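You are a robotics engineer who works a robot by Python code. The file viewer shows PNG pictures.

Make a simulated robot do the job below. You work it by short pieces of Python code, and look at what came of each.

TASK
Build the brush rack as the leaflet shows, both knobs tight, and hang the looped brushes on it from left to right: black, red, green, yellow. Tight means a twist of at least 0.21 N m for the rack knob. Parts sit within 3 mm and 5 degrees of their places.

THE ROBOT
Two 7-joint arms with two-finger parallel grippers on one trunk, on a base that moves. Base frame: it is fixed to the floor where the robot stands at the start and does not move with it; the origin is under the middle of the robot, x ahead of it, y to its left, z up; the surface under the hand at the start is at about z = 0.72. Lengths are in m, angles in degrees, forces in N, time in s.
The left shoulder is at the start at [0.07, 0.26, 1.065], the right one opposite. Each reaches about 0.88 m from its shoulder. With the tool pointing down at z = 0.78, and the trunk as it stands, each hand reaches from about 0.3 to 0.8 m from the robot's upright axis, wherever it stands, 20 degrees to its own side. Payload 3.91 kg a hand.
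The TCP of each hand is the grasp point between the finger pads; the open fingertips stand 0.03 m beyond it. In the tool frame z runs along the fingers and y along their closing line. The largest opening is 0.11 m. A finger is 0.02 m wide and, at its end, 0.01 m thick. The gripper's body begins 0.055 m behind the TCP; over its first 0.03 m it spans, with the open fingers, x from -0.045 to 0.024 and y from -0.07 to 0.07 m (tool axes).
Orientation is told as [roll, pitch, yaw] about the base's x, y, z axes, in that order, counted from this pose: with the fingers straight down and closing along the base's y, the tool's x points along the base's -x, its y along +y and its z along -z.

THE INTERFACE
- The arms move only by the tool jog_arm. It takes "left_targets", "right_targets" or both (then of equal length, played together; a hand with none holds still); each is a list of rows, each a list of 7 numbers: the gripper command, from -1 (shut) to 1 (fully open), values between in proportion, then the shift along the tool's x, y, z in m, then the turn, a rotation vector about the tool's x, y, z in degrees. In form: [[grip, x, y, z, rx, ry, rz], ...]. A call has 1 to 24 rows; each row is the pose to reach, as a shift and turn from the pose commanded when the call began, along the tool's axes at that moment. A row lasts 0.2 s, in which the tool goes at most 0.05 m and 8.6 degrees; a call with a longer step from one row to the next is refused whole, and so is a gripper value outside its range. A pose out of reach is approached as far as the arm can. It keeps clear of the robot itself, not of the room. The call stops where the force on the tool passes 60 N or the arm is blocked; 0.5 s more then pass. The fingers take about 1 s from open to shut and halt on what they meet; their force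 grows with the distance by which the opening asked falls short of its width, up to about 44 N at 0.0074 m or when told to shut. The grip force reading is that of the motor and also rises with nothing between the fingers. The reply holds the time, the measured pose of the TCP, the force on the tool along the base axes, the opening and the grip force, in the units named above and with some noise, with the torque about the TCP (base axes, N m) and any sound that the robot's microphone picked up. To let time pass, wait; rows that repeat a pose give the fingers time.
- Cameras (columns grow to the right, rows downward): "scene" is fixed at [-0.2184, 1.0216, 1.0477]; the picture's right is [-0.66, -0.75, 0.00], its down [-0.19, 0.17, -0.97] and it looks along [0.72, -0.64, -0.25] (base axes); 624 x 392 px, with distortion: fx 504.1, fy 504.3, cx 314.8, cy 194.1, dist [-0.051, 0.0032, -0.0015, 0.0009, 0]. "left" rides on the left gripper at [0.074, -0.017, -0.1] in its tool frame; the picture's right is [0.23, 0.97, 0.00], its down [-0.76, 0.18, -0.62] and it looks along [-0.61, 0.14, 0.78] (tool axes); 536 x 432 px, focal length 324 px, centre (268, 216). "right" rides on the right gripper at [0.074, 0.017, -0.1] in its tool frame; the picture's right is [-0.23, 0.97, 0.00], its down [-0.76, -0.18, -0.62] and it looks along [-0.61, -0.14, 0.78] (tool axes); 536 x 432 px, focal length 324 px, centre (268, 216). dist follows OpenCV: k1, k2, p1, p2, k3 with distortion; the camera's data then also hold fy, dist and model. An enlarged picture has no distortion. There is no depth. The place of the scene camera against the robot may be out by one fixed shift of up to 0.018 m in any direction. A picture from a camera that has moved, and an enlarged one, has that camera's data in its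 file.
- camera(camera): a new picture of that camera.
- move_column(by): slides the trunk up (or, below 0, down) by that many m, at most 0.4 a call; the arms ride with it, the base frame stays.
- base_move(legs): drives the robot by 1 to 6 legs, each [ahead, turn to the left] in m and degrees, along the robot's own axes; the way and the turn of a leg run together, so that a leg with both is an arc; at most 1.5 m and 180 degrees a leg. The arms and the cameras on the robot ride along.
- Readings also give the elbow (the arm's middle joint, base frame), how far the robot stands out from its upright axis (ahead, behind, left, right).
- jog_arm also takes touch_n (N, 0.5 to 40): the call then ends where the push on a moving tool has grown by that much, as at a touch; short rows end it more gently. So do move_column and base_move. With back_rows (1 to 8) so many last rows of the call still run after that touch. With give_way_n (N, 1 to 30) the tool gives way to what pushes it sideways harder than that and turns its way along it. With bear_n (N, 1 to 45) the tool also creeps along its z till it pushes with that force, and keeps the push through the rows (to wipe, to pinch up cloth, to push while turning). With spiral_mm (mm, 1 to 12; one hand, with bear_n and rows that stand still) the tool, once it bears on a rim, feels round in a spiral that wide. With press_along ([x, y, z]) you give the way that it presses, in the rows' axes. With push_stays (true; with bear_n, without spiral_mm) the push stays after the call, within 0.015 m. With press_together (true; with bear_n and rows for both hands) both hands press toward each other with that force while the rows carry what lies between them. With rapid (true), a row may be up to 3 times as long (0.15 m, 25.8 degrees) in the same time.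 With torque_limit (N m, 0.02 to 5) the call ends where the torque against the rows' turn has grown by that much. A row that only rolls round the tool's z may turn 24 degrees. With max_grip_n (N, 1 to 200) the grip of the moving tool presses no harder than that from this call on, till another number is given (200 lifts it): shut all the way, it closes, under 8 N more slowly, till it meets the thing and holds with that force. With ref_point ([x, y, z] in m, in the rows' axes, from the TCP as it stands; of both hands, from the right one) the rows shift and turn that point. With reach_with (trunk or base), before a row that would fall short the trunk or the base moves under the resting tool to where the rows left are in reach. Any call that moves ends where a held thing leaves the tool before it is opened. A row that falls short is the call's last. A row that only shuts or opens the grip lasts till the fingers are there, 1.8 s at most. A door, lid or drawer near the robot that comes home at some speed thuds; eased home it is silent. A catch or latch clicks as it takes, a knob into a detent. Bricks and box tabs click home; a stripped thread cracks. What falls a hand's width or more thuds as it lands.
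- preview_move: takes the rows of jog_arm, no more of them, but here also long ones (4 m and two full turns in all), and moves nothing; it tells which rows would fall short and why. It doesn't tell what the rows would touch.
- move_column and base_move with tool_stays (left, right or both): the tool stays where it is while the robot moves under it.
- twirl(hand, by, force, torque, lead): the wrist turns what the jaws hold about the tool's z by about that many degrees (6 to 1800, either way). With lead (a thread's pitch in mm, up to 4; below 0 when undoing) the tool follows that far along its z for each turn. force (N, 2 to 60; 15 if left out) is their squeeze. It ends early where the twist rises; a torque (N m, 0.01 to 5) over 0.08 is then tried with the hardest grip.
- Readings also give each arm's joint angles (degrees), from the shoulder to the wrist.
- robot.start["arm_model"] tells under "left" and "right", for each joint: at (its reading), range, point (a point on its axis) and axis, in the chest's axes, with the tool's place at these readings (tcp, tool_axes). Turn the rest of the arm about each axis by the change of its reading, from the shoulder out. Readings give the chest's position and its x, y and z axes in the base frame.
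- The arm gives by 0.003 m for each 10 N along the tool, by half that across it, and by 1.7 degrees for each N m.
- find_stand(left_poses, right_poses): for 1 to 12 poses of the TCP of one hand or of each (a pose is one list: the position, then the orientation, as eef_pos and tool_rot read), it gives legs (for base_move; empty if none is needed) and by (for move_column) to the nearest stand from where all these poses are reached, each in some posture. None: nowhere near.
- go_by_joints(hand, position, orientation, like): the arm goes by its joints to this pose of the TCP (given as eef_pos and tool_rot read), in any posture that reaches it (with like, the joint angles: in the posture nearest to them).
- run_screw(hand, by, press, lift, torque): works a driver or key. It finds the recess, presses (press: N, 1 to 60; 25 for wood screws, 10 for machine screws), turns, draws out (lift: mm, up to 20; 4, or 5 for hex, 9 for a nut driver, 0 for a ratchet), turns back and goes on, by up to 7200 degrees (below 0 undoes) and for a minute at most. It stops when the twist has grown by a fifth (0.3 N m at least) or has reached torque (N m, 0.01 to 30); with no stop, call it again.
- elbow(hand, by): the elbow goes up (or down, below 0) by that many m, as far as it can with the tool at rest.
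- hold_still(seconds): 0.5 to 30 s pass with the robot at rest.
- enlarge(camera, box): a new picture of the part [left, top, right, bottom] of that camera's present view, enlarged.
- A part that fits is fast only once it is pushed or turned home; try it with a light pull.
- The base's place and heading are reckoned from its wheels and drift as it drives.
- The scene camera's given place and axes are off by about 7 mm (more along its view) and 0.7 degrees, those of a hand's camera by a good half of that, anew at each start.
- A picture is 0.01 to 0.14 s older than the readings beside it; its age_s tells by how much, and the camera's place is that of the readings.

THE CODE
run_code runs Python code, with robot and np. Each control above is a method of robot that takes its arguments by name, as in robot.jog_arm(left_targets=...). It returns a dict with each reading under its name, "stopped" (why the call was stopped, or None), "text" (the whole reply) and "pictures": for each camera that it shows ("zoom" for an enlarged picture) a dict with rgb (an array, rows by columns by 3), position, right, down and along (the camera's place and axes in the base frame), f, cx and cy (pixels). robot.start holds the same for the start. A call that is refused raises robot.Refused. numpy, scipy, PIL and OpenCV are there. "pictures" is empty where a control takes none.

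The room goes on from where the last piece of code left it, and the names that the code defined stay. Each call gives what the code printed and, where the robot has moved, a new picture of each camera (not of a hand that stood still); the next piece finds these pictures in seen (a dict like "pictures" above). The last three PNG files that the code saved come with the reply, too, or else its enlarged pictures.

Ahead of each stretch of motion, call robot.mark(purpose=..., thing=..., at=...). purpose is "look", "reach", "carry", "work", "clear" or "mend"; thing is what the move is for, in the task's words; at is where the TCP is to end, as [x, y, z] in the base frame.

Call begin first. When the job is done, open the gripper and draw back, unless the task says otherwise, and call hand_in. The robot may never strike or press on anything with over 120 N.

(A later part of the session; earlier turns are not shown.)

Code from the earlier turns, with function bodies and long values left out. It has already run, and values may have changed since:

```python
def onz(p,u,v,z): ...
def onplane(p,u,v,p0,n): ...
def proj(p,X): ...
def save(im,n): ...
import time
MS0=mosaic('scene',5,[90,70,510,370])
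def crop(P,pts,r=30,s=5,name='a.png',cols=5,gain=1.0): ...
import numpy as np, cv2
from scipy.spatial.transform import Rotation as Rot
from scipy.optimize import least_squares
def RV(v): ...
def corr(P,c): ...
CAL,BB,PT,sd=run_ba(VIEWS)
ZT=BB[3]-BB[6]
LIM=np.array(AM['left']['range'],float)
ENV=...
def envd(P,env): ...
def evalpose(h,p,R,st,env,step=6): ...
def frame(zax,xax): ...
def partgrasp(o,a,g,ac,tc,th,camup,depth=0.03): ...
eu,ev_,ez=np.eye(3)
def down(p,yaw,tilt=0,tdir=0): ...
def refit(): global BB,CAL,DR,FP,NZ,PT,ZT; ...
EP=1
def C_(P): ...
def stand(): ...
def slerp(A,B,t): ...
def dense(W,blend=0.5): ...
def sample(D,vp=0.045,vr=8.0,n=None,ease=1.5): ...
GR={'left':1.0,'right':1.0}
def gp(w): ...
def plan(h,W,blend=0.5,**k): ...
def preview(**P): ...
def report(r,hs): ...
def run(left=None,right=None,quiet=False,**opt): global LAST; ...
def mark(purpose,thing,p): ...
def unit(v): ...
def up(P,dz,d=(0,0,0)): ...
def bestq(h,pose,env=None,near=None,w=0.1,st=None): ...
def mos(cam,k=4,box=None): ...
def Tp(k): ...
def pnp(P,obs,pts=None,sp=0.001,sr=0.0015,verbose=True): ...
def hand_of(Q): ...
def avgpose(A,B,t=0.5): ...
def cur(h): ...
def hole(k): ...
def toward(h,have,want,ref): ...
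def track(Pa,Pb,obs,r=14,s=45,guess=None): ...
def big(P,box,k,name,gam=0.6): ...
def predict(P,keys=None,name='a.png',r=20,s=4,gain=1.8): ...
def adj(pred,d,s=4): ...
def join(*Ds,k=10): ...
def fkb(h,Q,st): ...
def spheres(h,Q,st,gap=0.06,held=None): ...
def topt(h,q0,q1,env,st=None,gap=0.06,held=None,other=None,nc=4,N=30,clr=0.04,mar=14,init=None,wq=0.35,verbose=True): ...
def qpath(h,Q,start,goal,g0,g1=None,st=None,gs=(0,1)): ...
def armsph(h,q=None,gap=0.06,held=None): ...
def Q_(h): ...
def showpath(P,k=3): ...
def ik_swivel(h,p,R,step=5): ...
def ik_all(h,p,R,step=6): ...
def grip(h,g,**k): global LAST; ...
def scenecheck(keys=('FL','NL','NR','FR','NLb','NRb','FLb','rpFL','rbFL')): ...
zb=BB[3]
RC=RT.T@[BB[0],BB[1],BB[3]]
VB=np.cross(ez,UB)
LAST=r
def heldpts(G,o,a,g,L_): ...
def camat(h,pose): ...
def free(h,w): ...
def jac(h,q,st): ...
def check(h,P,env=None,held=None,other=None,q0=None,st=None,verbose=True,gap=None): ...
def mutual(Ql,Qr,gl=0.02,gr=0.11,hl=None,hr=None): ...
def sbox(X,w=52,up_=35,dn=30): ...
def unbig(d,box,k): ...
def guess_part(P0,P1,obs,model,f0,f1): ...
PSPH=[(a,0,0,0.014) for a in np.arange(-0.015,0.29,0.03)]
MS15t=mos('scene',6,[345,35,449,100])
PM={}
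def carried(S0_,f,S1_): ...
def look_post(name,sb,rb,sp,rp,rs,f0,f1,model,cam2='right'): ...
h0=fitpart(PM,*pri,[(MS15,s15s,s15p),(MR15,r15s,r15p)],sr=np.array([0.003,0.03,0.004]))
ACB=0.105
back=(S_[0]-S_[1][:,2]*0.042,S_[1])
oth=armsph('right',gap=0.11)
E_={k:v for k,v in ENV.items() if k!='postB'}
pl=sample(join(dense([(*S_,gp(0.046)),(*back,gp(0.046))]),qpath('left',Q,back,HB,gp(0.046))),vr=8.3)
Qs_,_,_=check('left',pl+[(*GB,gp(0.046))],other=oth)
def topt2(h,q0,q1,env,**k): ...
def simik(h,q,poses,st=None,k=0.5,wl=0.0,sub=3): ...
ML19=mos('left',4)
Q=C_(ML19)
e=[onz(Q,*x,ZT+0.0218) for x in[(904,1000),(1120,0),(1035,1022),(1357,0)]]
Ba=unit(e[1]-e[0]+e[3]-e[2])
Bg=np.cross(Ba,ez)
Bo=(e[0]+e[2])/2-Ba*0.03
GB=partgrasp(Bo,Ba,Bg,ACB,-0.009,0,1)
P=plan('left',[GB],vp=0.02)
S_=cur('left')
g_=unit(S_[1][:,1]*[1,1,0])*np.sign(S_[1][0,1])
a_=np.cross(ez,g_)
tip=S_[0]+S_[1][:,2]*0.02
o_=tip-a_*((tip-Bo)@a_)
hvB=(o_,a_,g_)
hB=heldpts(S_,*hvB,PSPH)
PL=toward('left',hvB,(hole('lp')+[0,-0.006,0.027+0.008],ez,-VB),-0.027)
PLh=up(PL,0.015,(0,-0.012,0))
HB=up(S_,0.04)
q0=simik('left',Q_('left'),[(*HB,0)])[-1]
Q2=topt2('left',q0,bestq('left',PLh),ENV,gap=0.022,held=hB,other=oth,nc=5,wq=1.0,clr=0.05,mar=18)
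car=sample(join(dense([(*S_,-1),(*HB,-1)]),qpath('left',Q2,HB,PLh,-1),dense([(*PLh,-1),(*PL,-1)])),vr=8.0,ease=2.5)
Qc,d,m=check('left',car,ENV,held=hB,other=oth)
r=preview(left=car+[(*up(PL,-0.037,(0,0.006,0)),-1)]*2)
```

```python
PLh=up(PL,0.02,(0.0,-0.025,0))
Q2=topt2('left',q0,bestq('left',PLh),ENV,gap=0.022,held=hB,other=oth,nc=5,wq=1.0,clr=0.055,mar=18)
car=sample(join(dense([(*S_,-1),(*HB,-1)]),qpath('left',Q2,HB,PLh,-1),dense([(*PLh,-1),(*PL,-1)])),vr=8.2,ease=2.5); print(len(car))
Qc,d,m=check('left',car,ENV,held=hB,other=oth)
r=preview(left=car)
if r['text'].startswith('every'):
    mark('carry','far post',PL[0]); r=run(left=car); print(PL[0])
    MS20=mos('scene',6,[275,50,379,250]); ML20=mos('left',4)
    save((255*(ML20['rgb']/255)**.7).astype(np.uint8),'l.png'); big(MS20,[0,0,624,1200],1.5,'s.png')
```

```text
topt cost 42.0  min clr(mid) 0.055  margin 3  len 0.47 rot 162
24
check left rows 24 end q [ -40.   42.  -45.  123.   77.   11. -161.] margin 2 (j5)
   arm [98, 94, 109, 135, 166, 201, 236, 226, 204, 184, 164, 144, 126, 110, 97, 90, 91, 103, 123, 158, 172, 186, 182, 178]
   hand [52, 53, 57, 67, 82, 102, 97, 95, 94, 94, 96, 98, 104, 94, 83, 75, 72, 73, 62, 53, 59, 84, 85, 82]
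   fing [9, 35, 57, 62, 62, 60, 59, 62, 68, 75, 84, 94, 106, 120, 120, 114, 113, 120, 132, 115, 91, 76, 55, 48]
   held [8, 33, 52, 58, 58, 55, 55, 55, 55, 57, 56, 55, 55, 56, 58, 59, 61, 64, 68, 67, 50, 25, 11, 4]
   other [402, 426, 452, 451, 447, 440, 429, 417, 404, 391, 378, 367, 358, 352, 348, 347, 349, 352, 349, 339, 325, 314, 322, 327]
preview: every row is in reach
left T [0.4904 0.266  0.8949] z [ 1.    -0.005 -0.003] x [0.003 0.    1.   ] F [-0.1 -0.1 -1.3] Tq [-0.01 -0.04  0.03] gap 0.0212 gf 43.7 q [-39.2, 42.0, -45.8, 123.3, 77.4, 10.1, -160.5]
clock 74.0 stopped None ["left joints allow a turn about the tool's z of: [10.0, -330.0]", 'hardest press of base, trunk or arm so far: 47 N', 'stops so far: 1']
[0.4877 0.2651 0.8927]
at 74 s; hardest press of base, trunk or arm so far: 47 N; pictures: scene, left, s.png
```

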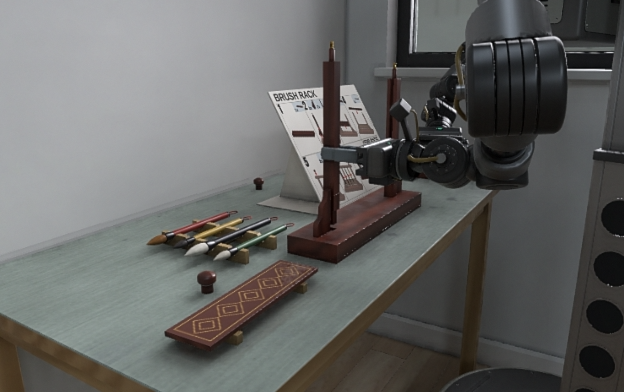

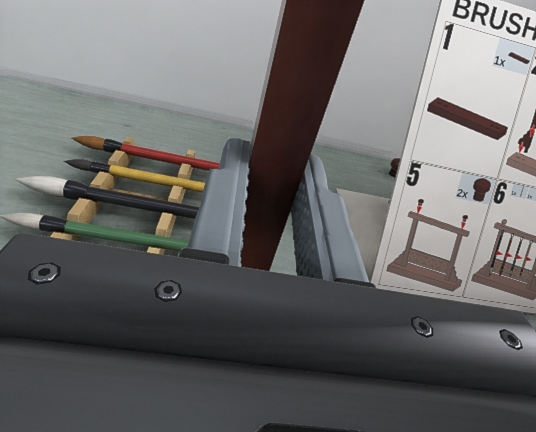

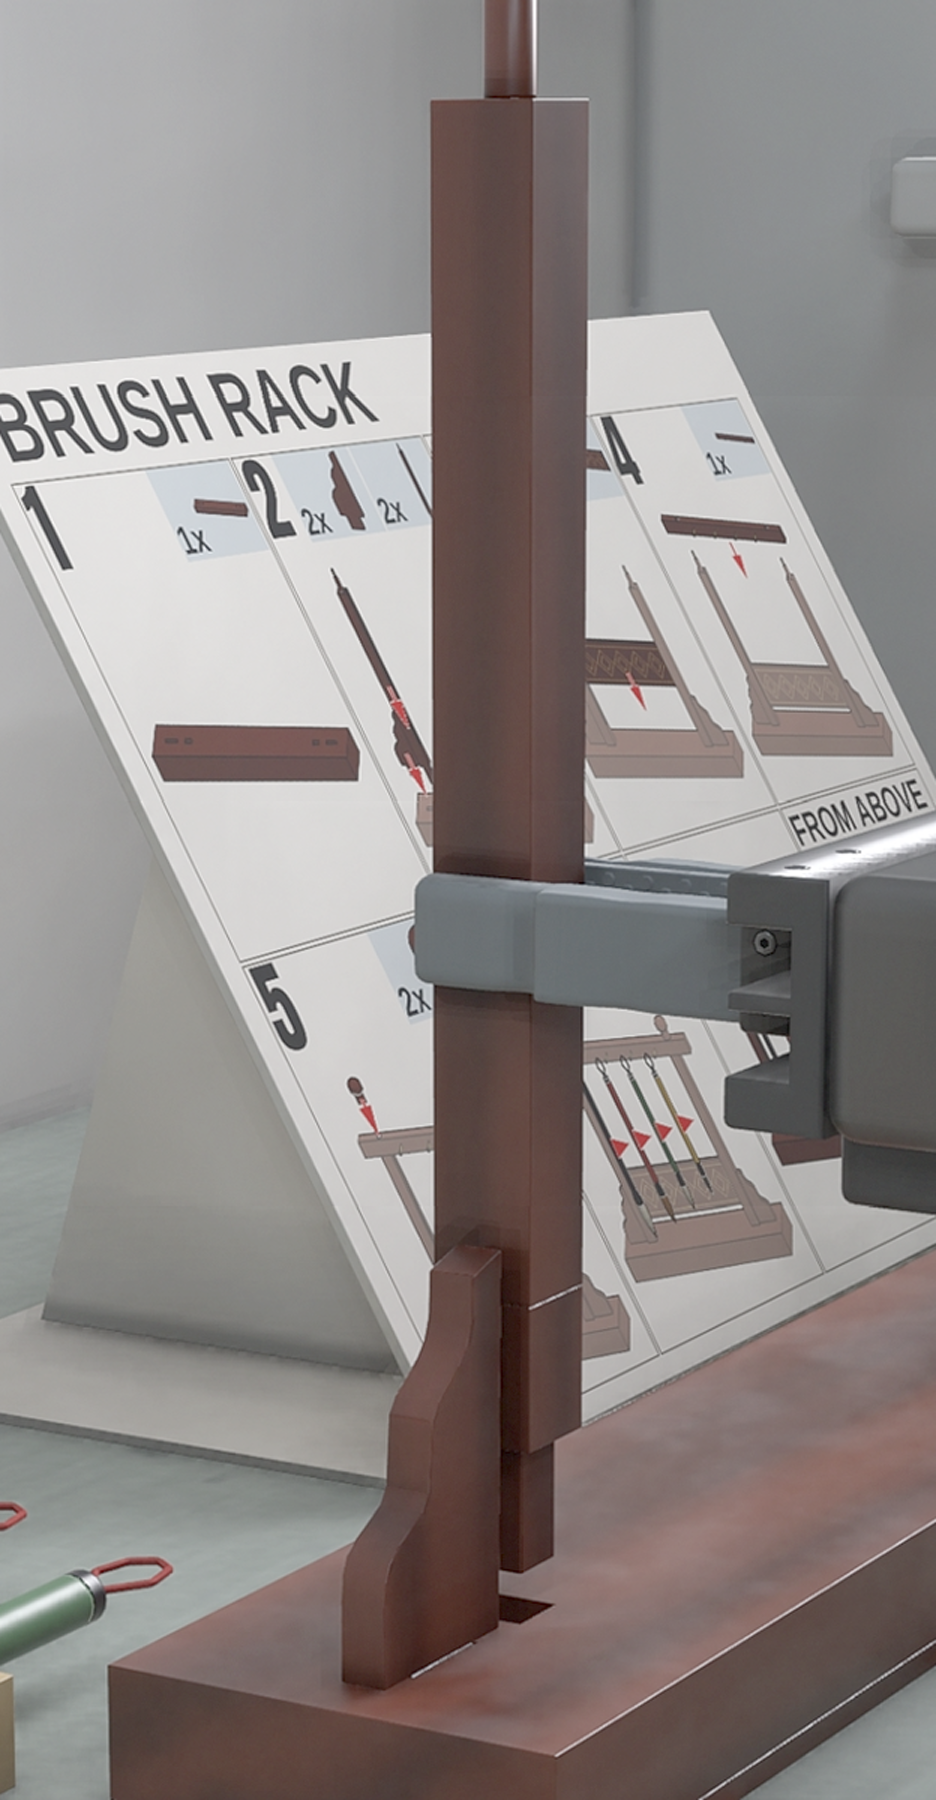

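```python
s20p=unbig(dict(topom=(431,101),topop=(533,98),topip=(588,99),shop=(529,1453),ship=(581,1425),teop=(521,1573),teip=(553,1554)),[0,0],1.5)
s20s=unbig(dict(lpNL=(520,1623),lpNR=(555,1604),FL=(108,1667),NL=(555,1759)),[0,0],1.5)
MSa=mos('scene',6,[345,50,449,115]); fA=(hole('rp'),ez,VB)
def mpts(model,f,keys): o,a,g=f; return np.array([o+a*model[k][0]+g*model[k][1]+np.cross(g,a)*model[k][2] for k in keys])
ka=['topip','topim','topom']; pa=proj(C_(MSa),mpts(PM,fA,ka))
crop(MS20,list(s20p.values())+list(s20s.values()),r=10,s=8,name='a.png',cols=6,gain=1.8); crop(MSa,pa,r=10,s=8,name='b.png',cols=3,gain=1.8)
p20=predict(ML20,['rT','yT','kT','gT','r2','r6','r4','r8','lfFoot','lfL'],'c.png')
```

```text
[(0, 'rT'), (1, 'yT'), (2, 'kT'), (3, 'r2'), (4, 'r6'), (5, 'r4'), (6, 'r8'), (7, 'lfFoot')]
at 74 s; hardest press of base, trunk or arm so far: 47 N; pictures: a.png, b.png, c.png
```

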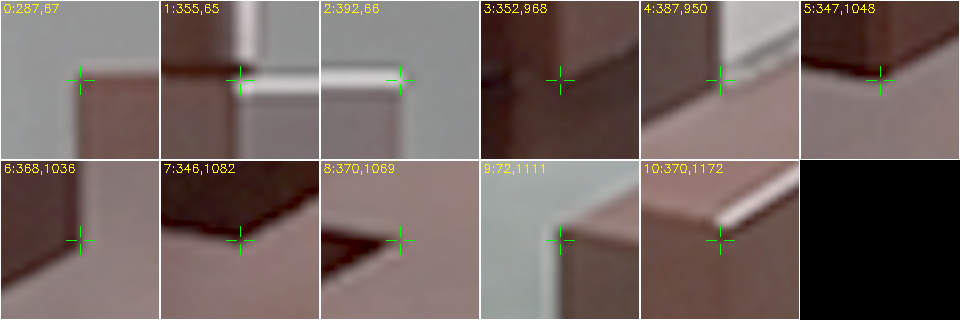

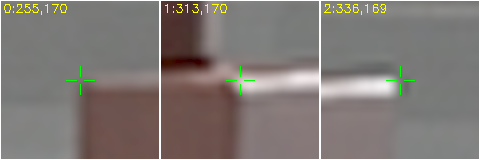

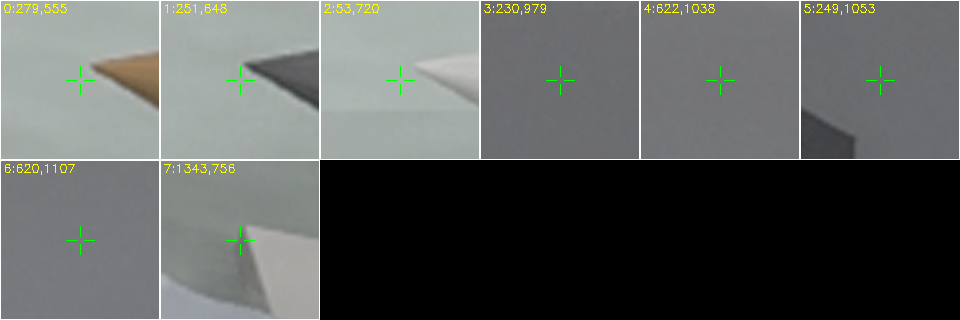

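```python
def fitpart(model,o,a,g,views,sp=0.004,sr=0.04,verbose=True):
    Qs=[C_(P) for P,_,_ in views]; n=len(views)
    def parts(x):
        R=RV(x[3:6]); return o+x[:3],R@a,R@g
    def f(x,rep=False):
        oo,aa,gg=parts(x); tt=np.cross(gg,aa); r=[x[:3]/sp,x[3:6]/sr]
        for i,((P,so,po),Q) in enumerate(zip(views,Qs)):
            c=x[6+6*i:12+6*i]; Q2=corr(Q,c); sc_=P['cam']=='scene'; r+=[c[:3]/(0.0002 if sc_ else 0.001),c[3:]/(0.0002 if sc_ else 0.0012)]
            X=[Tp(k) for k in so]+[oo+aa*model[k][0]+gg*model[k][1]+tt*model[k][2] for k in po]
            e=proj(Q2,np.array(X))-np.array(list(so.values())+list(po.values()),float); r.append(e.ravel()/(0.5 if sc_ else 1.2))
            if rep: print(P['cam'],'shift',((Q2['position']-Q['position'])*1000).round(1),dict(zip(list(so)+list(po),np.abs(e).max(1).round(1).tolist())))
        return np.concatenate(r)
    s=least_squares(f,np.zeros(6+6*n),x_scale=0.001,loss='soft_l1',f_scale=2)
    if verbose: f(s.x,True); print('sd mm/mrad',(np.sqrt(np.diag(np.linalg.inv(s.jac.T@s.jac)))[:6]*1000).round(2))
    return parts(s.x)
s20p.update(adj(s20p,dict(topom=(-3,-9),topop=(-2,-8),topip=(2,-9),shop=(0,0),ship=(0,2),teop=(0,0),teip=(2,3)),8)); 
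for k in('topom','topop','topip'): s20p[k]=(s20p[k][0],s20p[k][1]+0.7)
s20s.update(adj(s20s,dict(lpNL=(0,0),lpNR=(2,0),FL=(-3,-9),NL=(-1,-12)),8))
l20=adj(p20,dict(rT=(9,-15),yT=(1,-16),kT=(12,-16),lfFoot=(3,-14)))
ph=hand_of(pnp(ML20,l20)); print(ph[0],cur('left')[0])
pri=carried(S_,hvB,avgpose(ph,cur('left'))); print(pri)
have=fitpart(PM,*pri,[(MS20,s20s,s20p)],sp=np.array([0.002,0.0007,0.0015]),sr=np.array([0.003,0.02,0.003])); print(have)
wantB=(hole('lp')+[0,-0.0002,0.027+0.0012],ez,-VB); tg=toward('left',have,wantB,-0.027)
```

```text
pnp shift mm [-0.8377 -0.0041 -0.4601] deg [-0.0476 -0.0174 -0.0048] res [0.6 1.9 0.8 0.1]
[0.4896 0.2659 0.8944] [0.4904 0.266  0.8949]
(array([0.5099, 0.2658, 0.7905]), array([0.0039, 0.0006, 1.    ]), array([-0.0006, -1.    ,  0.0006]))
scene shift [ 0.   0.1 -0. ] {'lpNL': 0.8, 'lpNR': 0.2, 'FL': 0.6, 'NL': 0.2, 'topom': 0.8, 'topop': 0.4, 'topip': 0.2, 'shop': 0.4, 'ship': 0.3, 'teop': 0.2, 'teip': 0.5}
sd mm/mrad [0.22 0.37 0.13 2.69 1.59 2.82]
(array([0.5115, 0.2645, 0.7886]), array([0.0051, 0.0014, 1.    ]), array([ 0.0006, -1.    ,  0.0014]))
turn deg [ 0.08 -0.29 -0.08] ref shift mm [-3.36  6.4  -6.85]
at 74 s; hardest press of base, trunk or arm so far: 47 N; pictures: none, as the robot has not moved
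```

```python
wantB=(hole('lp')+[0,-0.0005,0.027+0.0015],ez,-VB); tg=toward('left',have,wantB,-0.027)
mark('carry','far post',tg[0]); P=plan('left',[tg],vp=0.004,ease=1.5); p0=cur('left')[0]; r=run(left=P); print(tg[0],(cur('left')[0]-p0)*1000)
MS21=mos('scene',6,[275,50,379,250]); gs=guess_part(MS20,MS21,s20p,PM,have,wantB)
t_=track(MS20,MS21,s20p,r=7,s=8,guess=gs); print({k:(np.array(t_[k])-gs[k]).round(1) for k in t_})
crop(MS21,list(gs.values()),r=10,s=8,name='a.png',cols=7,gain=1.8); big(MS21,[300,1030,400,1100],8,'s.png')
```

```text
turn deg [ 0.08 -0.29 -0.08] ref shift mm [-3.36  6.1  -6.55]
left T [0.4843 0.2716 0.8867] z [ 1.    -0.004 -0.003] x [0.003 0.    1.   ] F [-0.  -0.8 -1.9] Tq [-0.02  0.02  0.03] gap 0.0212 gf 44.2 q [-44.0, 38.3, -37.5, 121.9, 70.5, 12.1, -159.2]
clock 75.2 stopped None ["left joints allow a turn about the tool's z of: [10.0, -330.0]", 'hardest press of base, trunk or arm so far: 47 N', 'stops so far: 1']
[0.4863 0.272  0.8882] [-6.0412  5.6131 -8.1972]
{'topom': array([ 3.9, -2.6]), 'topop': array([ 3.8, -3. ]), 'topip': array([ 3.8, -2.9]), 'shop': array([ 8., -3.]), 'ship': array([ 8., -3.]), 'teop': array([1. , 6.6]), 'teip': array([ 8., -2.])}
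at 75 s; hardest press of base, trunk or arm so far: 47 N; pictures: scene, left, a.png, s.png
```

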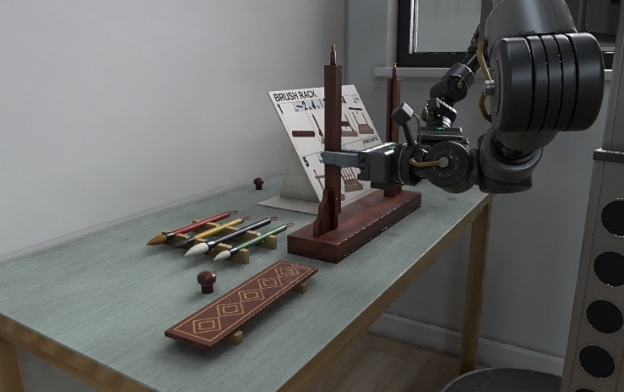

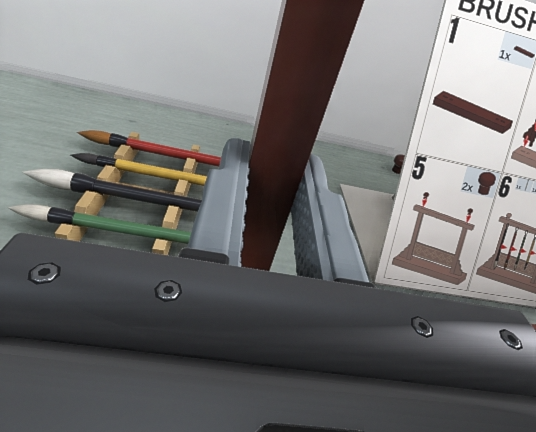

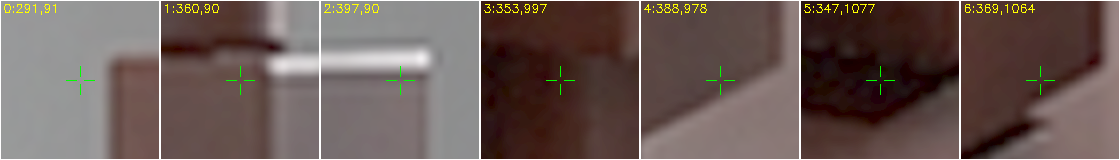

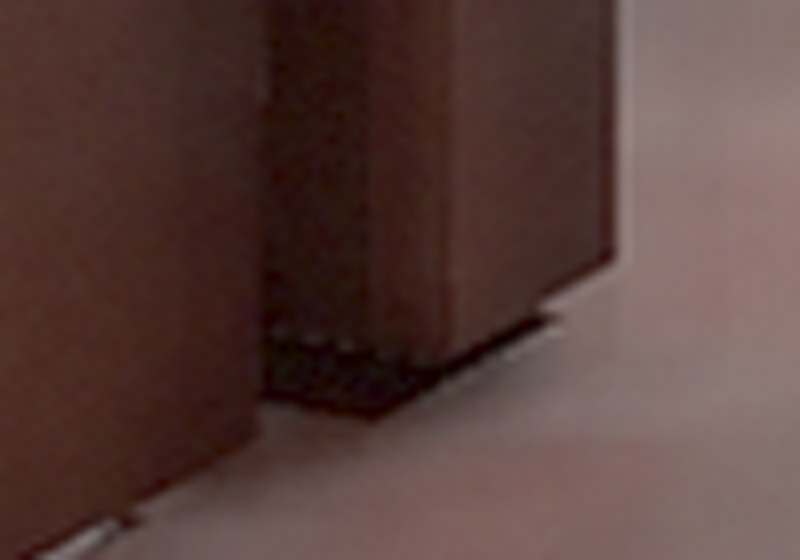

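```python
s21p=adj(gs,dict(topom=(28,-22),topop=(28,-21),topip=(30,-22),ship=(62,-17),teip=(62,-15)),8); s21p['teop']=unbig({'a':(447,366)},[300,1030],8)['a']
pri=carried(S_,hvB,cur('left'))
have=fitpart(PM,*pri,[(MS21,s20s,s21p)],sp=np.array([0.002,0.0007,0.0015]),sr=np.array([0.003,0.02,0.003])); print(pri,have)
tg=toward('left',have,(hole('lp')+[0,0,0.027],ez,-VB),-0.027)
```

```text
scene shift [ 0.   0.1 -0. ] {'lpNL': 0.8, 'lpNR': 0.2, 'FL': 0.6, 'NL': 0.2, 'topom': 0.4, 'topop': 0.2, 'topip': 0.2, 'ship': 0.4, 'teip': 0.6, 'teop': 0.6}
sd mm/mrad [0.24 0.4  0.13 2.79 1.65 2.89]
(array([0.5043, 0.2716, 0.7825]), array([0.0031, 0.    , 1.    ]), array([ 0.0002, -1.    ,  0.    ])) (array([0.5058, 0.2698, 0.7828]), array([0.0055, 0.0008, 1.    ]), array([ 0.0012, -1.    ,  0.0007]))
turn deg [ 0.04 -0.31 -0.12] ref shift mm [ 2.38  1.27 -2.2 ]
at 75 s; hardest press of base, trunk or arm so far: 47 N; pictures: none, as the robot has not moved
```

```python
p,R=cur('left'); b=(p+[0.0023,0.0011,0],R)
mark('work','far post',up(b,-0.0292)[0])
P=[(*up(b,dz),-1) for dz in(-0.0005,-0.001,-0.002,-0.0035,-0.006,-0.010,-0.015,-0.02,-0.025,-0.029,-0.031,-0.033)]
r=run(left=P,touch_n=5); print((cur('left')[0]-p)*1000)
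MS22=mos('scene',6,[275,50,379,250]); big(MS22,[300,1030,400,1100],8,'s.png')
```

```text
left T [0.4858 0.2729 0.8857] z [ 1.    -0.005  0.006] x [-0.006 -0.004  1.   ] F [1.1 0.3 0.2] Tq [ 0.01 -0.06  0.01] gap 0.0212 gf 44.0 q [-43.7, 38.2, -37.3, 120.9, 70.4, 12.5, -158.7]
clock 76.9 stopped stopped in row 6 (left hand): the force on the tool changed by as much as was asked; the commanded pose now lies on the row's line, as far along as the tool got ["left joints allow a turn about the tool's z of: [10.0, -330.0]", 'hardest press of base, trunk or arm so far: 47 N', 'stops so far: 1', "stopped in row 6 (left hand): the force on the tool changed by as much as was asked; the commanded pose now lies on the row's line, as far along as the tool got"]
[ 1.5017  1.2756 -0.9761]
at 77 s; hardest press of base, trunk or arm so far: 47 N; pictures: scene, left, s.png
```

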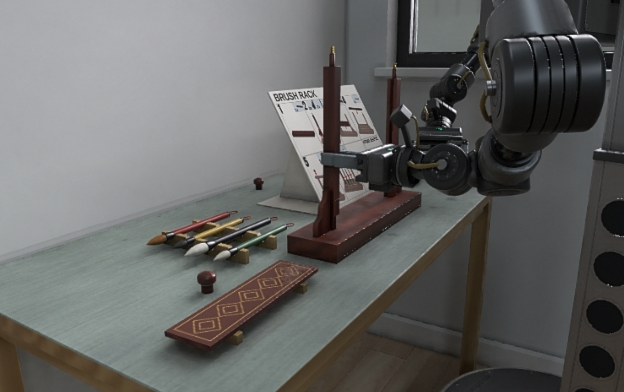

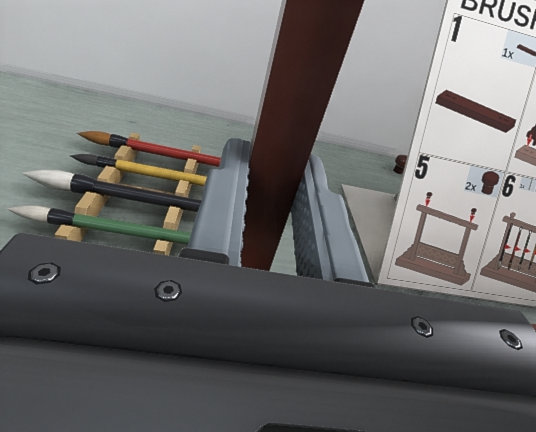

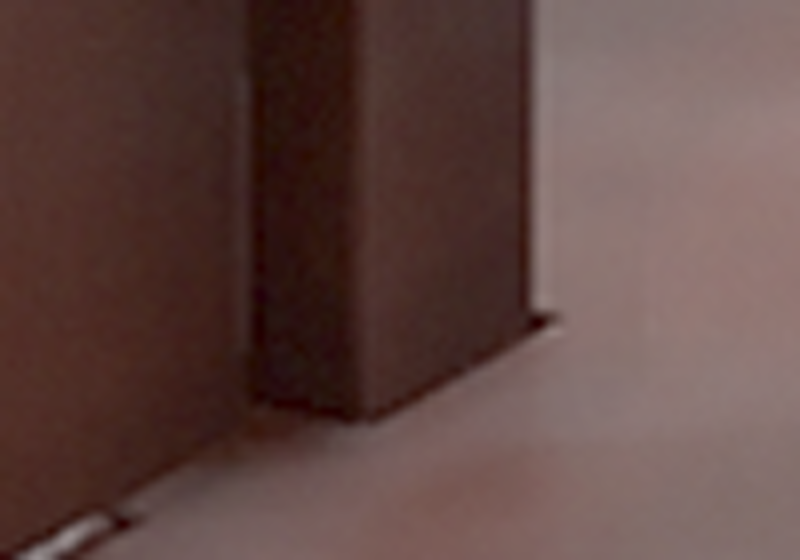

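```python
Qs=C_(MS22); d=unbig(dict(teop=(360,421),teip=(532,317),lpNR=(562,316)),[300,1030],8)
d0=unbig(dict(lpNL=(372,420),lpNR=(562,316)),[300,1030],8)
for k,v in {**d,**{'h'+a:b for a,b in d0.items()}}.items(): print(k,(onz(Qs,*v,zb)-hole('lp'))*1000)
t_=track(MS21,MS22,{k:s21p[k] for k in('topom','topop','topip','ship')},r=7,s=14); print({k:(np.array(t_[k])-s21p[k]).round(1) for k in t_})
pri=carried(S_,hvB,cur('left'))
have=fitpart(PM,*pri,[(MS22,s20s,{**t_,'teop':d['teop'],'teip':d['teip']})],sp=np.array([0.003,0.003,0.003]),sr=np.array([0.003,0.02,0.003])); print(pri,have)
tg=toward('left',have,(hole('lp')+[0,0,0.027],ez,-VB),-0.027)
```

```text
teop [-6.5833  6.9148  0.    ]
teip [-6.1774 -7.1577  0.    ]
lpNR [-7.0978 -7.8484  0.    ]
hlpNL [-6.9125  6.5817  0.    ]
hlpNR [-7.0978 -7.8484  0.    ]
{'topom': array([-5.9,  9.2]), 'topop': array([-6. ,  9.7]), 'topip': array([-6. ,  9.6]), 'ship': array([-10.1,   8.2])}
scene shift [ 0.1  0.  -0. ] {'lpNL': 0.8, 'lpNR': 0.2, 'FL': 0.6, 'NL': 0.2, 'topom': 0.3, 'topop': 0.2, 'topip': 0.1, 'ship': 0.3, 'teop': 0.3, 'teip': 0.6}
sd mm/mrad [0.24 0.4  0.13 2.78 1.65 2.84]
(array([0.5067, 0.2733, 0.7817]), array([-0.0057, -0.0043,  1.    ]), array([-0.0004, -1.    , -0.0043])) (array([0.509 , 0.2703, 0.7802]), array([ 0.0019, -0.0038,  1.    ]), array([ 0.0001, -1.    , -0.0038]))
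turn deg [-0.22 -0.11 -0.06] ref shift mm [-0.89  0.65  0.42]
at 77 s; hardest press of base, trunk or arm so far: 47 N; pictures: none, as the robot has not moved
```

```python
p,R=cur('left'); b=(p+[-0.0001,-0.0007,0],R)
P=[(*up(b,dz),-1) for dz in(0.001,0.0008,-0.0005,-0.002,-0.005,-0.009,-0.014,-0.019,-0.024,-0.027,-0.029,-0.031)]
r=run(left=P,touch_n=5); print((cur('left')[0]-p)*1000)
MS22=mos('scene',6,[275,50,379,250]); big(MS22,[300,1030,400,1100],8,'s.png')
```

```text
left T [0.4851 0.2717 0.8855] z [ 1.    -0.005  0.007] x [-0.007 -0.005  1.   ] F [ 0.4 -0.5  0.9] Tq [-0.06  0.02 -0.01] gap 0.0212 gf 44.3 q [-43.7, 38.0, -37.2, 120.8, 70.4, 12.7, -158.7]
clock 78.5 stopped stopped in row 6 (left hand): the force on the tool changed by as much as was asked; the commanded pose now lies on the row's line, as far along as the tool got ["left joints allow a turn about the tool's z of: [10.0, -330.0]", 'hardest press of base, trunk or arm so far: 47 N', 'stops so far: 1', "stopped in row 6 (left hand): the force on the tool changed by as much as was asked; the commanded pose now lies on the row's line, as far along as the tool got"]
[-0.7102 -1.2264 -0.1674]
at 79 s; hardest press of base, trunk or arm so far: 47 N; pictures: scene, left, s.png
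```

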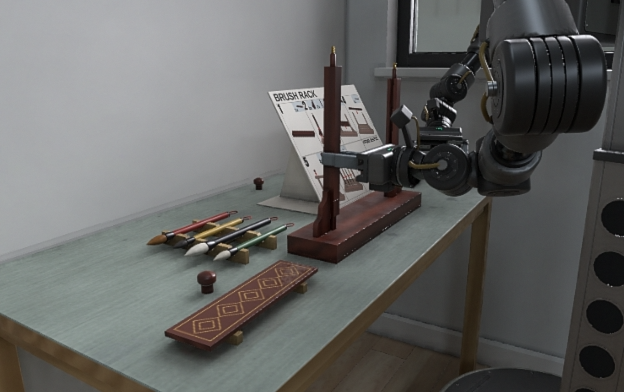

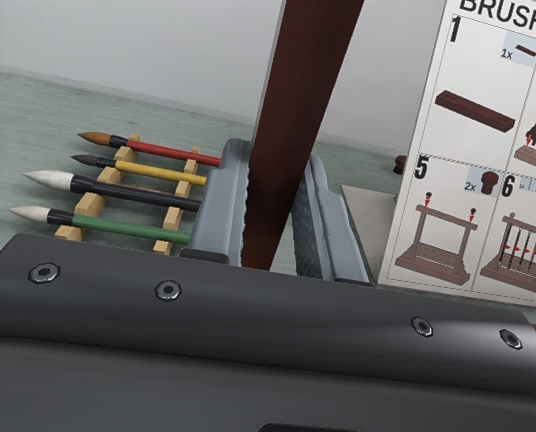

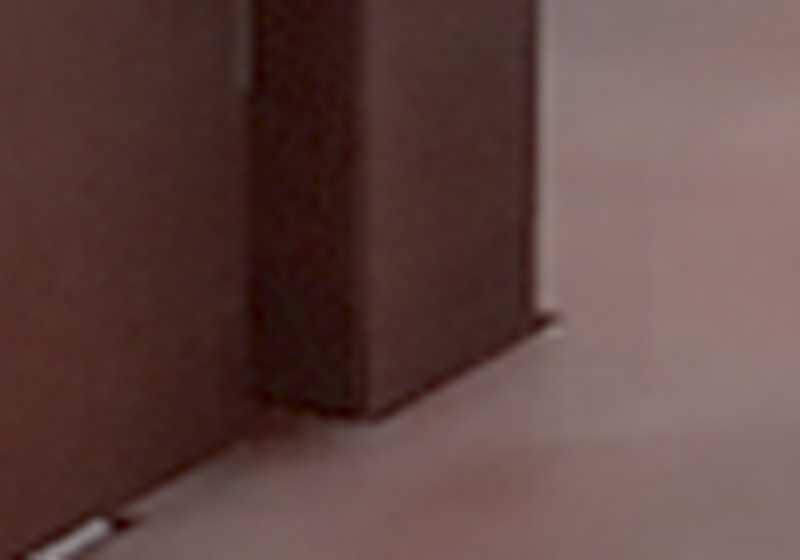

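```python
def feel(h,n=8,mm=2,rows=3,d=(0,0,-1),**k):
    global LAST
    p,R=cur(h); r=robot.jog_arm(**{h+'_targets':[[float(GR[h]),0,0,0,0,0,0]]*rows},bear_n=n,spiral_mm=mm,press_along=[float(x) for x in R.T@np.array(d,float)],**k); LAST=r; report(r,[h]); print((cur(h)[0]-p)*1000); return r
r=feel('left',8,2)
MS22=mos('scene',6,[275,50,379,250]); big(MS22,[240,960,440,1130],5,'s.png')
```

```text
left T [0.485  0.2716 0.8582] z [ 1.    -0.009  0.017] x [-0.017  0.002  1.   ] F [ 0.7 -0.7  1.4] Tq [-0.03  0.04 -0.02] gap 0.0212 gf 44.4 q [-41.9, 35.6, -36.9, 114.1, 69.7, 15.0, -154.5]
clock 85.3 stopped stopped in row 3 (left hand): it sank and bears again, or is held from two sides; the commanded pose is now the measured one ["left joints allow a turn about the tool's z of: [20.0, -330.0]", 'the left tool went since the first touch: [-0.0004, -0.0005, -0.027]', 'hardest press of base, trunk or arm so far: 47 N', 'stops so far: 1', 'stopped in row 3 (left hand): it sank and bears again, or is held from two sides; the commanded pose is now the measured one']
[ -0.1459  -0.0442 -27.3494]
at 85 s; hardest press of base, trunk or arm so far: 47 N; pictures: scene, left, s.png
```

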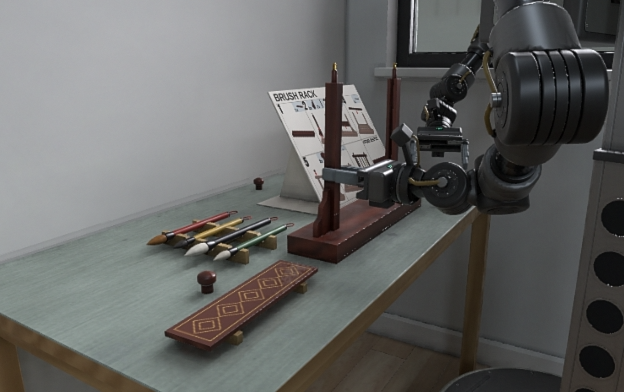

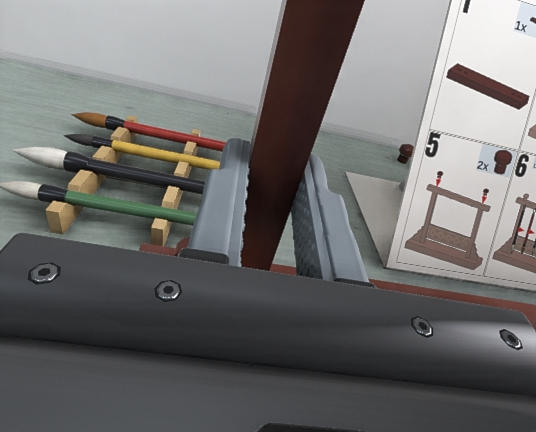

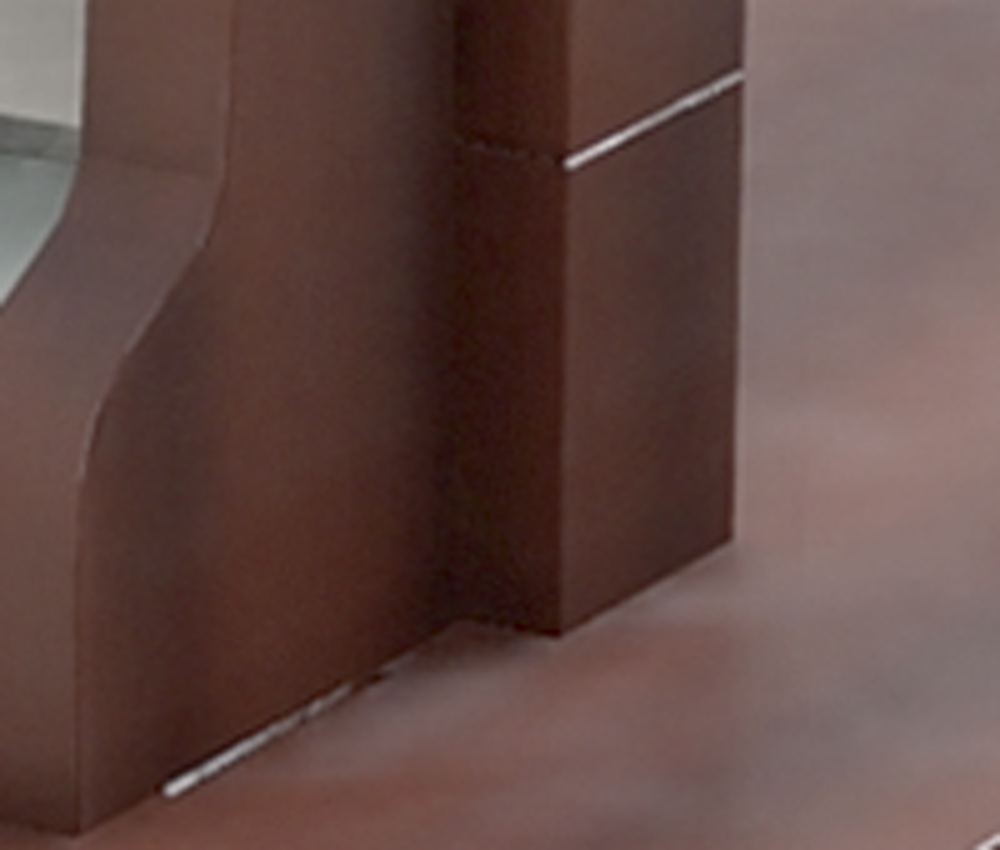

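```python
ENV['postL']=([RC[0],RC[1]+0.135,zb+0.146],[0.011,0.011,0.147],None)
ZP=zb+0.26
EB={**ENV,'bar':([RC[0],RC[1],ZP+0.011],[0.011,0.18,0.011],None)}
def sc2(h,pose,st,env):
    q,m,cl,ch,_=evalpose(h,pose[0],pose[1],st,env,10)
    return -99 if len(q)==0 else np.minimum(m,(cl-0.02)*600).max()
TASK={
'panel pick':lambda:[('left',[down([0.481,0.545,0.756],-90)],ENV)],
'panel':lambda:[('left',[(np.array([0.488,RC[1],z]),frame(eu,ev_)) for z in(0.82,0.94,1.06)],ENV)],
'bar pick':lambda:[('right',[down([0.613,-0.362,0.752],0)],ENV),('right',[down([0.613,-0.362,0.752],180)],ENV)],
'bar put':lambda:[('right',[down([RC[0],RC[1],ZP+0.032+d],y) for d in(0,0.04)],ENV) for y in(90,-90)],
'k1 pick':lambda:[('left',[down([0.575,0.535,0.765],90)],EB)],
'knobL l':lambda:[('left',[down([RC[0],RC[1]+0.135,ZP+0.07],90)],EB)],
'knobR l':lambda:[('left',[down([RC[0],RC[1]-0.135,ZP+0.07],90)],EB)],
'knobR r':lambda:[('right',[down([RC[0],RC[1]-0.135,ZP+0.07],90)],EB)],
'k2 l':lambda:[('left',[down([0.895,-0.005,0.765],90)],EB)],
'k2 r':lambda:[('right',[down([0.895,-0.005,0.765],-90)],EB)],
'brush':lambda:[('left',[partgrasp([u,0.30,0.738],-ev_,-eu,0,-0.008,0,cu) for u in(0.614,0.766)],EB) for cu in(1,-1)],
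'hang':lambda:[('left',[partgrasp([RC[0]-0.035,v,0.95],ez,-ev_,0,-0.008,0,cu) for v in(0.23,0.042)],EB) for cu in(1,-1)]}
TK={k:f() for k,f in TASK.items()}
COLS=(0.1,0.2,0.28,0.35)
def row(st3):
    s=''
    for k,opts in TK.items():
        v=[max(min(sc2(h,p,(*st3,c),env) for p in ps) for h,ps,env in opts) for c in COLS]
        s+=' %-10s'%''.join('.' if x<0 else '%d'%min(9,x//5) for x in v)
    print('%5.2f %5.2f %4.0f |'%st3+s)
print(' '*18+''.join(' %-10s'%k for k in TK)); t=time.time()
for st3 in[(0.137,-0.041,-16.5),(0.137,-0.041,0),(0.137,-0.041,15),(0.07,-0.02,-16.5),(0.07,-0.02,0),(0.07,-0.02,15),(0,0,-16.5),(0,0,0),(0,0,15),(-0.06,0.02,-16.5),(-0.06,0.02,0),(0.06,0.1,0),(0.06,0.1,-16),(0.12,0.1,0),(0.2,0.1,0),(0.2,-0.06,-16.5),(0.25,-0.075,-16.5),(0.25,0.1,-20),(0.25,0.1,20)]: row(st3)
print(time.time()-t)
```

```text
panel pick panel      bar pick   bar put    k1 pick    knobL l    knobR l    knobR r    k2 l       k2 r       brush      hang      
 0.14 -0.04  -16 | 7499       ..01       4563       ....       4366       ...0       1001       00..       ....       ....       4441       ....      
 0.14 -0.04    0 | 4787       ..12       3577       ....       4474       1012       4344       3322       ....       ....       12..       ....      
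 0.14 -0.04   15 | 5675       ..22       3469       2221       455.       4344       3222       4334       ....       ....       ....       ....      
 0.07 -0.02  -16 | 8998       ..03       441.       ....       4474       1012       4334       0000       ....       ....       33..       ....      
 0.07 -0.02    0 | 4786       ..22       5574       ....       446.       3334       5444       4333       ....       ....       ....       .010      
 0.07 -0.02   15 | 557.       .14.       4677       3322       45..       4444       2111       5454       ....       ....       ....       .222      
 0.00  0.00  -16 | 4895       ..22       3...       ....       446.       3333       4444       ....       ....       ....       ....       .233      
 0.00  0.00    0 | 4671       .14.       462.       ....       45..       3344       3333       3333       ....       ....       ....       .222      
 0.00  0.00   15 | 462.       .20.       5671       3333       4...       4444       .000       4444       ....       ....       ....       ..00      
-0.06  0.02  -16 | 4772       .131       ....       ....       45..       2234       3444       ....       ....       ....       ....       0232      
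-0.06  0.02    0 | 464.       .32.       4...       ....       4...       3334       2222       3333       ....       ....       ....       .111      
 0.06  0.10    0 | 4678       ..0.       455.       3323       4475       4434       1111       5454       ....       ....       ....       ....      
 0.06  0.10  -16 | 5899       ..10       44..       ....       4558       1112       4444       3333       ....       ....       33..       ....      
 0.12  0.10    0 | 4689       ....       5675       3322       4557       2123       2111       3334       ....       ....       31..       ....      
 0.20  0.10    0 | 3689       ....       4688       3221       3547       ...0       1100       1001       ....       ....       4451       ....      
 0.20 -0.06  -16 | 7699       ..0.       4466       ....       4336       ....       ....       0...       32..       ....       3555       ....      
 0.25 -0.07  -16 | 7799       ..0.       2247       ....       4346       ....       ....       ....       333.       ....       2565       ....      
 0.25  0.10  -20 | 1479       ....       5566       0...       2345       ....       2222       2122       21..       ....       0478       ....      
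 0.25  0.10   20 | 4578       ....       4799       0.01       4547       1001       ....       ....       ....       333.       320.       ....      
8.794899225234985
at 85 s; hardest press of base, trunk or arm so far: 47 N; pictures: none, as the robot has not moved
```

```python
COLS=(0.2,0.23,0.26,0.29,0.32)
TK={k:TK[k] for k in('panel pick','panel','bar pick','bar put','k1 pick','knobL l','knobR r','k2 r')}
print(' '*18+''.join(' %-10s'%k for k in TK))
u0,v0,ps0,_=stand()
for back_ in(0.03,0.06,0.09):
    for psi in(8,14,20,26):
        row((u0-back_*np.cos(np.radians(ps0)),v0-back_*np.sin(np.radians(ps0)),psi))
for psi in(14,20,26):
    for f in(0.14,0.18,0.22):
        row((0.08+f*np.cos(np.radians(psi)),-0.024+f*np.sin(np.radians(psi)),psi))
print(stand())
```

```text
panel pick panel      bar pick   bar put    k1 pick    knobL l    knobR r    k2 r      
 0.11 -0.03    8 | 67787      .0123      66778      11111      46653      33334      44444      .....     
 0.11 -0.03   14 | 66776      .1234      66788      22222      5653.      33344      44444      .....     
 0.11 -0.03   20 | 66765      .1233      56789      33333      552..      44444      22333      .....     
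 0.11 -0.03   26 | 56651      02331      66799      44444      40...      44544      11122      .....     
 0.08 -0.02    8 | 67777      .1233      66777      11111      5653.      34444      54444      .....     
 0.08 -0.02   14 | 66775      02342      67778      22222      553..      44334      44455      .....     
 0.08 -0.02   20 | 66652      12331      77888      33333      42...      44444      33334      .....     
 0.08 -0.02   26 | 6652.      23310      78899      44444      .....      54454      22223      .....     
 0.05 -0.02    8 | 66775      12342      66676      11111      553..      34344      54455      .....     
 0.05 -0.02   14 | 66663      23431      67777      33223      52...      44444      45554      .....     
 0.05 -0.02   20 | 5663.      2331.      77788      44444      0....      44444      44444      .....     
 0.05 -0.02   26 | 653..      2210.      78889      44554      .....      44444      33333      .....     
 0.22  0.01   14 | 67788      .....      45678      22111      33467      00000      ..000      0....     
 0.25  0.02   14 | 77889      .....      34567      11100      33357      .....      .....      342..     
 0.29  0.03   14 | 67889      .....      24567      00000      33346      .....      .....      33331     
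 0.21  0.02   20 | 66778      .....      56789      32222      33567      11112      .....      430..     
 0.25  0.04   20 | 67778      .....      55679      22222      43456      00000      .....      33330     
 0.29  0.05   20 | 67788      .....      56789      11111      44356      .....      .....      23333     
 0.21  0.04   26 | 56677      .....      67899      11122      34566      23333      .....      3441.     
 0.24  0.05   26 | 56677      .....      67899      00011      43466      11112      .....      33334     
 0.28  0.07   26 | 56778      .....      36899      ...00      44346      00001      .....      22223     
(np.float64(0.13814477200378672), np.float64(-0.04103715187571792), np.float64(-16.31301161190288), np.float64(0.19819999999999993))
at 85 s; hardest press of base, trunk or arm so far: 47 N; pictures: none, as the robot has not moved
```

```python
S_=cur('left'); back=(S_[0]+[-0.05,0,0.004],S_[1]); qbk=simik('left',Q_('left'),[(*back,0)])[-1]; print(qbk.round())
u0,v0,ps0,c0=stand(); ub,vb=u0-0.06*np.cos(np.radians(ps0)),v0-0.06*np.sin(np.radians(ps0))
for psi in np.linspace(ps0,16,9):
    o=[]
    for h,q,g in(('left',qbk,0.046),('right',Q_('right'),0.11)):
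        P,r_,p,_=spheres(h,q[None],(ub,vb,psi,c0),g); d=envd(P[0],ENV)-r_; o+=[h,p[0].round(2),d[:5].min().round(3),d[5:].min().round(3)]
    print(round(psi),*o)
S=C_(MS0); pc=dict(FL=(364,1313),NL=(597,1388),NR=(1139,989),FR=(949,949),FLb=(366,1338),NLb=(598,1414),NRb=(1139,1008))
crop(MS0,list(pc.values()),r=16,s=5,cols=7,gain=1.8); print(Tp('pnFR'))
print({k:onz(S,*v,Tp('pnFR')[2]) for k,v in pc.items() if 'b' not in k})
Qt=C_(MS15t); f0=h0
for x,y in[(134,483),(204,483),(229,482),(292,480),(363,479)]:
    w_=unbig({'a':(x,y)},[220,40],4)['a']; print((onplane(Qt,*w_,f0[0]+f0[1]*0.26+f0[2]*0.0109,f0[2])-f0[0]-f0[1]*0.26)*1000)
```

```text
[ -48.   33.  -38.  115.   72.   22. -154.]
-16 left [0.38 0.29 0.86] 0.237 0.087 right [ 0.39 -0.15  0.82] 0.053 0.061
-12 left [0.35 0.31 0.86] 0.254 0.107 right [ 0.4  -0.13  0.82] 0.067 0.049
-8 left [0.33 0.33 0.86] 0.272 0.13 right [ 0.41 -0.1   0.82] 0.084 0.035
-4 left [0.31 0.34 0.86] 0.291 0.134 right [ 0.41 -0.08  0.82] 0.104 0.023
0 left [0.28 0.36 0.86] 0.31 0.138 right [ 0.42 -0.06  0.82] 0.127 0.008
4 left [0.25 0.37 0.86] 0.328 0.147 right [ 0.42 -0.03  0.82] 0.134 -0.005
8 left [0.22 0.38 0.86] 0.347 0.159 right [ 0.42 -0.01  0.82] 0.121 -0.015
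12 left [0.19 0.39 0.86] 0.365 0.176 right [0.41 0.02 0.82] 0.091 -0.021
16 left [0.16 0.4  0.86] 0.383 0.195 right [0.41 0.04 0.82] 0.061 -0.019
[0.5214 0.4146 0.7401]
{'FL': array([0.509 , 0.6701, 0.7401]), 'NL': array([0.44  , 0.6661, 0.7401]), 'NR': array([0.4524, 0.4111, 0.7401]), 'FR': array([0.5214, 0.4146, 0.7401])}
[10.7586 10.8377 -0.5626]
[ 4.1528 10.8767 -0.5794]
[ 1.8071 10.8904 -0.5011]
[-4.0822 10.925  -0.3482]
[-10.6834  10.9638  -0.282 ]
at 85 s; hardest press of base, trunk or arm so far: 47 N; pictures: a.png
```

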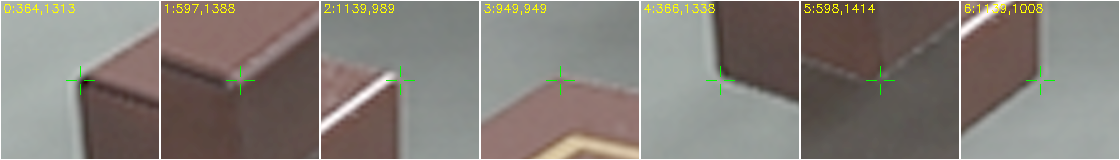

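```python
def sim_base(h,q,pose,sts,env,gap=0.06,held=None):
    out=[]
    for st in sts:
        q=simik(h,q,[(pose[0],pose[1],0)],st=st,sub=2)[-1]; P,r_,p,_=spheres(h,q[None],st,gap,held); d=envd(P[0],env)-r_
        out.append((q,d[:5].min(),np.linalg.norm(p[0]-pose[0]),np.minimum(q-LIM[:,0],LIM[:,1]-q).min()))
    print(h,'end q',q.round(),'arm clr',[round(o[1]*1000) for o in out],'err',round(max(o[2] for o in out),4),'margin',round(min(o[3] for o in out)))
    return q
def drive(st,legs,n=8):
    u,v,ps,c=st; out=[]
    for a,t in legs:
        for i in range(n):
            m=np.radians(ps+t/n/2); u+=a/n*np.cos(m); v+=a/n*np.sin(m); ps+=t/n; out.append((u,v,ps,c))
    return out
for legs in([[-0.06,0],[0,32.3]],[[-0.06,32.3]]):
    sts=drive(stand(),legs); print(np.round(sts[-1],3))
    ql_=sim_base('left',qbk,back,sts,ENV); qr_=sim_base('right',Q_('right'),cur('right'),sts,ENV)
```

```text
[ 0.081 -0.024 15.987  0.198]
left end q [ -10.   32.  -51.  111.   39.    2. -164.] arm clr [192, 192, 191, 191, 190, 190, 189, 189, 188, 187, 186, 185, 183, 182, 181, 180] err 0.0 margin 7
right end q [  56.   63. -115.  107.   -9.   27. -150.] arm clr [45, 47, 49, 51, 54, 57, 60, 64, 58, 53, 50, 49, 49, 51, 53, 56] err 0.0 margin 22
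[ 0.079 -0.041 15.987  0.198]
left end q [  -9.   34.  -50.  110.   40.    2. -162.] arm clr [191, 190, 188, 187, 185, 183, 182, 180] err 0.0 margin 9
right end q [  58.   60. -117.  107.   -7.   25. -149.] arm clr [42, 41, 41, 42, 43, 45, 47, 50] err 0.0 margin 23
at 85 s; hardest press of base, trunk or arm so far: 47 N; pictures: none, as the robot has not moved
```

```python
import time
print({k:Tp(k).round(4).tolist() for k in PT})
print(stand(),EP,DR)
M=mos('scene',2); save(M['rgb'],'a.png')
```

```text
{'FL': [0.5577, 0.3409, 0.7536], 'FLb': [0.5577, 0.3409, 0.7199], 'lpFL': [0.5153, 0.2783, 0.7536], 'lbFL': [0.5135, 0.3173, 0.7536], 'rpFL': [0.5151, 0.0081, 0.7536], 'rbFL': [0.5132, -0.0208, 0.7536], 'FR': [0.5573, -0.0691, 0.7536], 'FRb': [0.5573, -0.0691, 0.7199], 'lpFR': [0.5153, 0.2637, 0.7536], 'lbFR': [0.5134, 0.2927, 0.7536], 'rpFR': [0.5151, -0.0065, 0.7536], 'rbFR': [0.5131, -0.0455, 0.7536], 'NL': [0.4583, 0.3409, 0.7536], 'NLb': [0.4583, 0.3409, 0.7199], 'lpNL': [0.5007, 0.2783, 0.7536], 'lbNL': [0.5027, 0.3174, 0.7536], 'rpNL': [0.5005, 0.0081, 0.7536], 'rbNL': [0.5024, -0.0208, 0.7536], 'NR': [0.4579, -0.069, 0.7536], 'NRb': [0.4579, -0.069, 0.7199], 'lpNR': [0.5007, 0.2637, 0.7536], 'lbNR': [0.5026, 0.2927, 0.7536], 'rpNR': [0.5005, -0.0064, 0.7536], 'rbNR': [0.5023, -0.0455, 0.7536], 'gT': [0.6115, 0.4733, 0.7398], 'kT': [0.6614, 0.4881, 0.7422], 'yT': [0.7115, 0.4656, 0.7391], 'rT': [0.7614, 0.4803, 0.7402], 'pnFR': [0.5214, 0.4146, 0.7401], 'pnG': [0.5139, 0.4233, 0.7405], 'BtN': [0.8457, 0.4598, 0.7413], 'BbN': [0.8457, 0.46, 0.7199], 'BtF': [0.8668, 0.4602, 0.7419], 'r1': [0.5865, 0.4216, 0.7437], 'r2': [0.5866, 0.412, 0.7435], 'r3': [0.5866, 0.4217, 0.7201], 'r4': [0.5869, 0.412, 0.7198], 'r5': [0.5864, 0.3419, 0.7438], 'r6': [0.5868, 0.3321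, 0.7435], 'r7': [0.5867, 0.3418, 0.72], 'r8': [0.5869, 0.3321, 0.7198], 'lfL': [0.6054, 0.1182, 0.7251], 'lfR': [0.6079, -0.3018, 0.7257], 'barNL': [0.4331, -0.3511, 0.7418], 'barNR': [0.4332, -0.3729, 0.7418], 'barNLb': [0.4332, -0.3511, 0.7202], 'barH': [0.478, -0.3624, 0.7419], 'lfFoot': [0.7976, 0.119, 0.7224], 'BshN': [0.8468, 0.1995, 0.7383], 'BshF': [0.8676, 0.2001, 0.7411], 'b1i': [0.4403, -0.1823, 0.7299], 'b1o': [0.4308, -0.1398, 0.73], 'b1ti': [0.4226, -0.1759, 0.7299], 'b1to': [0.4177, -0.1529, 0.7301], 'b2i': [0.426, -0.3121, 0.7299], 'b2o': [0.4028, -0.2751, 0.7299], 'b2pi': [0.4915, -0.2705, 0.73], 'b2po': [0.4833, -0.2632, 0.7298], 'b2pob': [0.4833, -0.2632, 0.7201], 'b2ti': [0.4072, -0.3121, 0.7298], 'b2to': [0.3946, -0.2921, 0.7297]}
(np.float64(0.13814477200378672), np.float64(-0.04103715187571792), np.float64(-16.31301161190288), np.float64(0.19819999999999993)) 1 [[ 0.      0.      0.    ]
 [-0.0004 -0.0005  0.0003]]
at 85 s; hardest press of base, trunk or arm so far: 47 N; pictures: a.png
```

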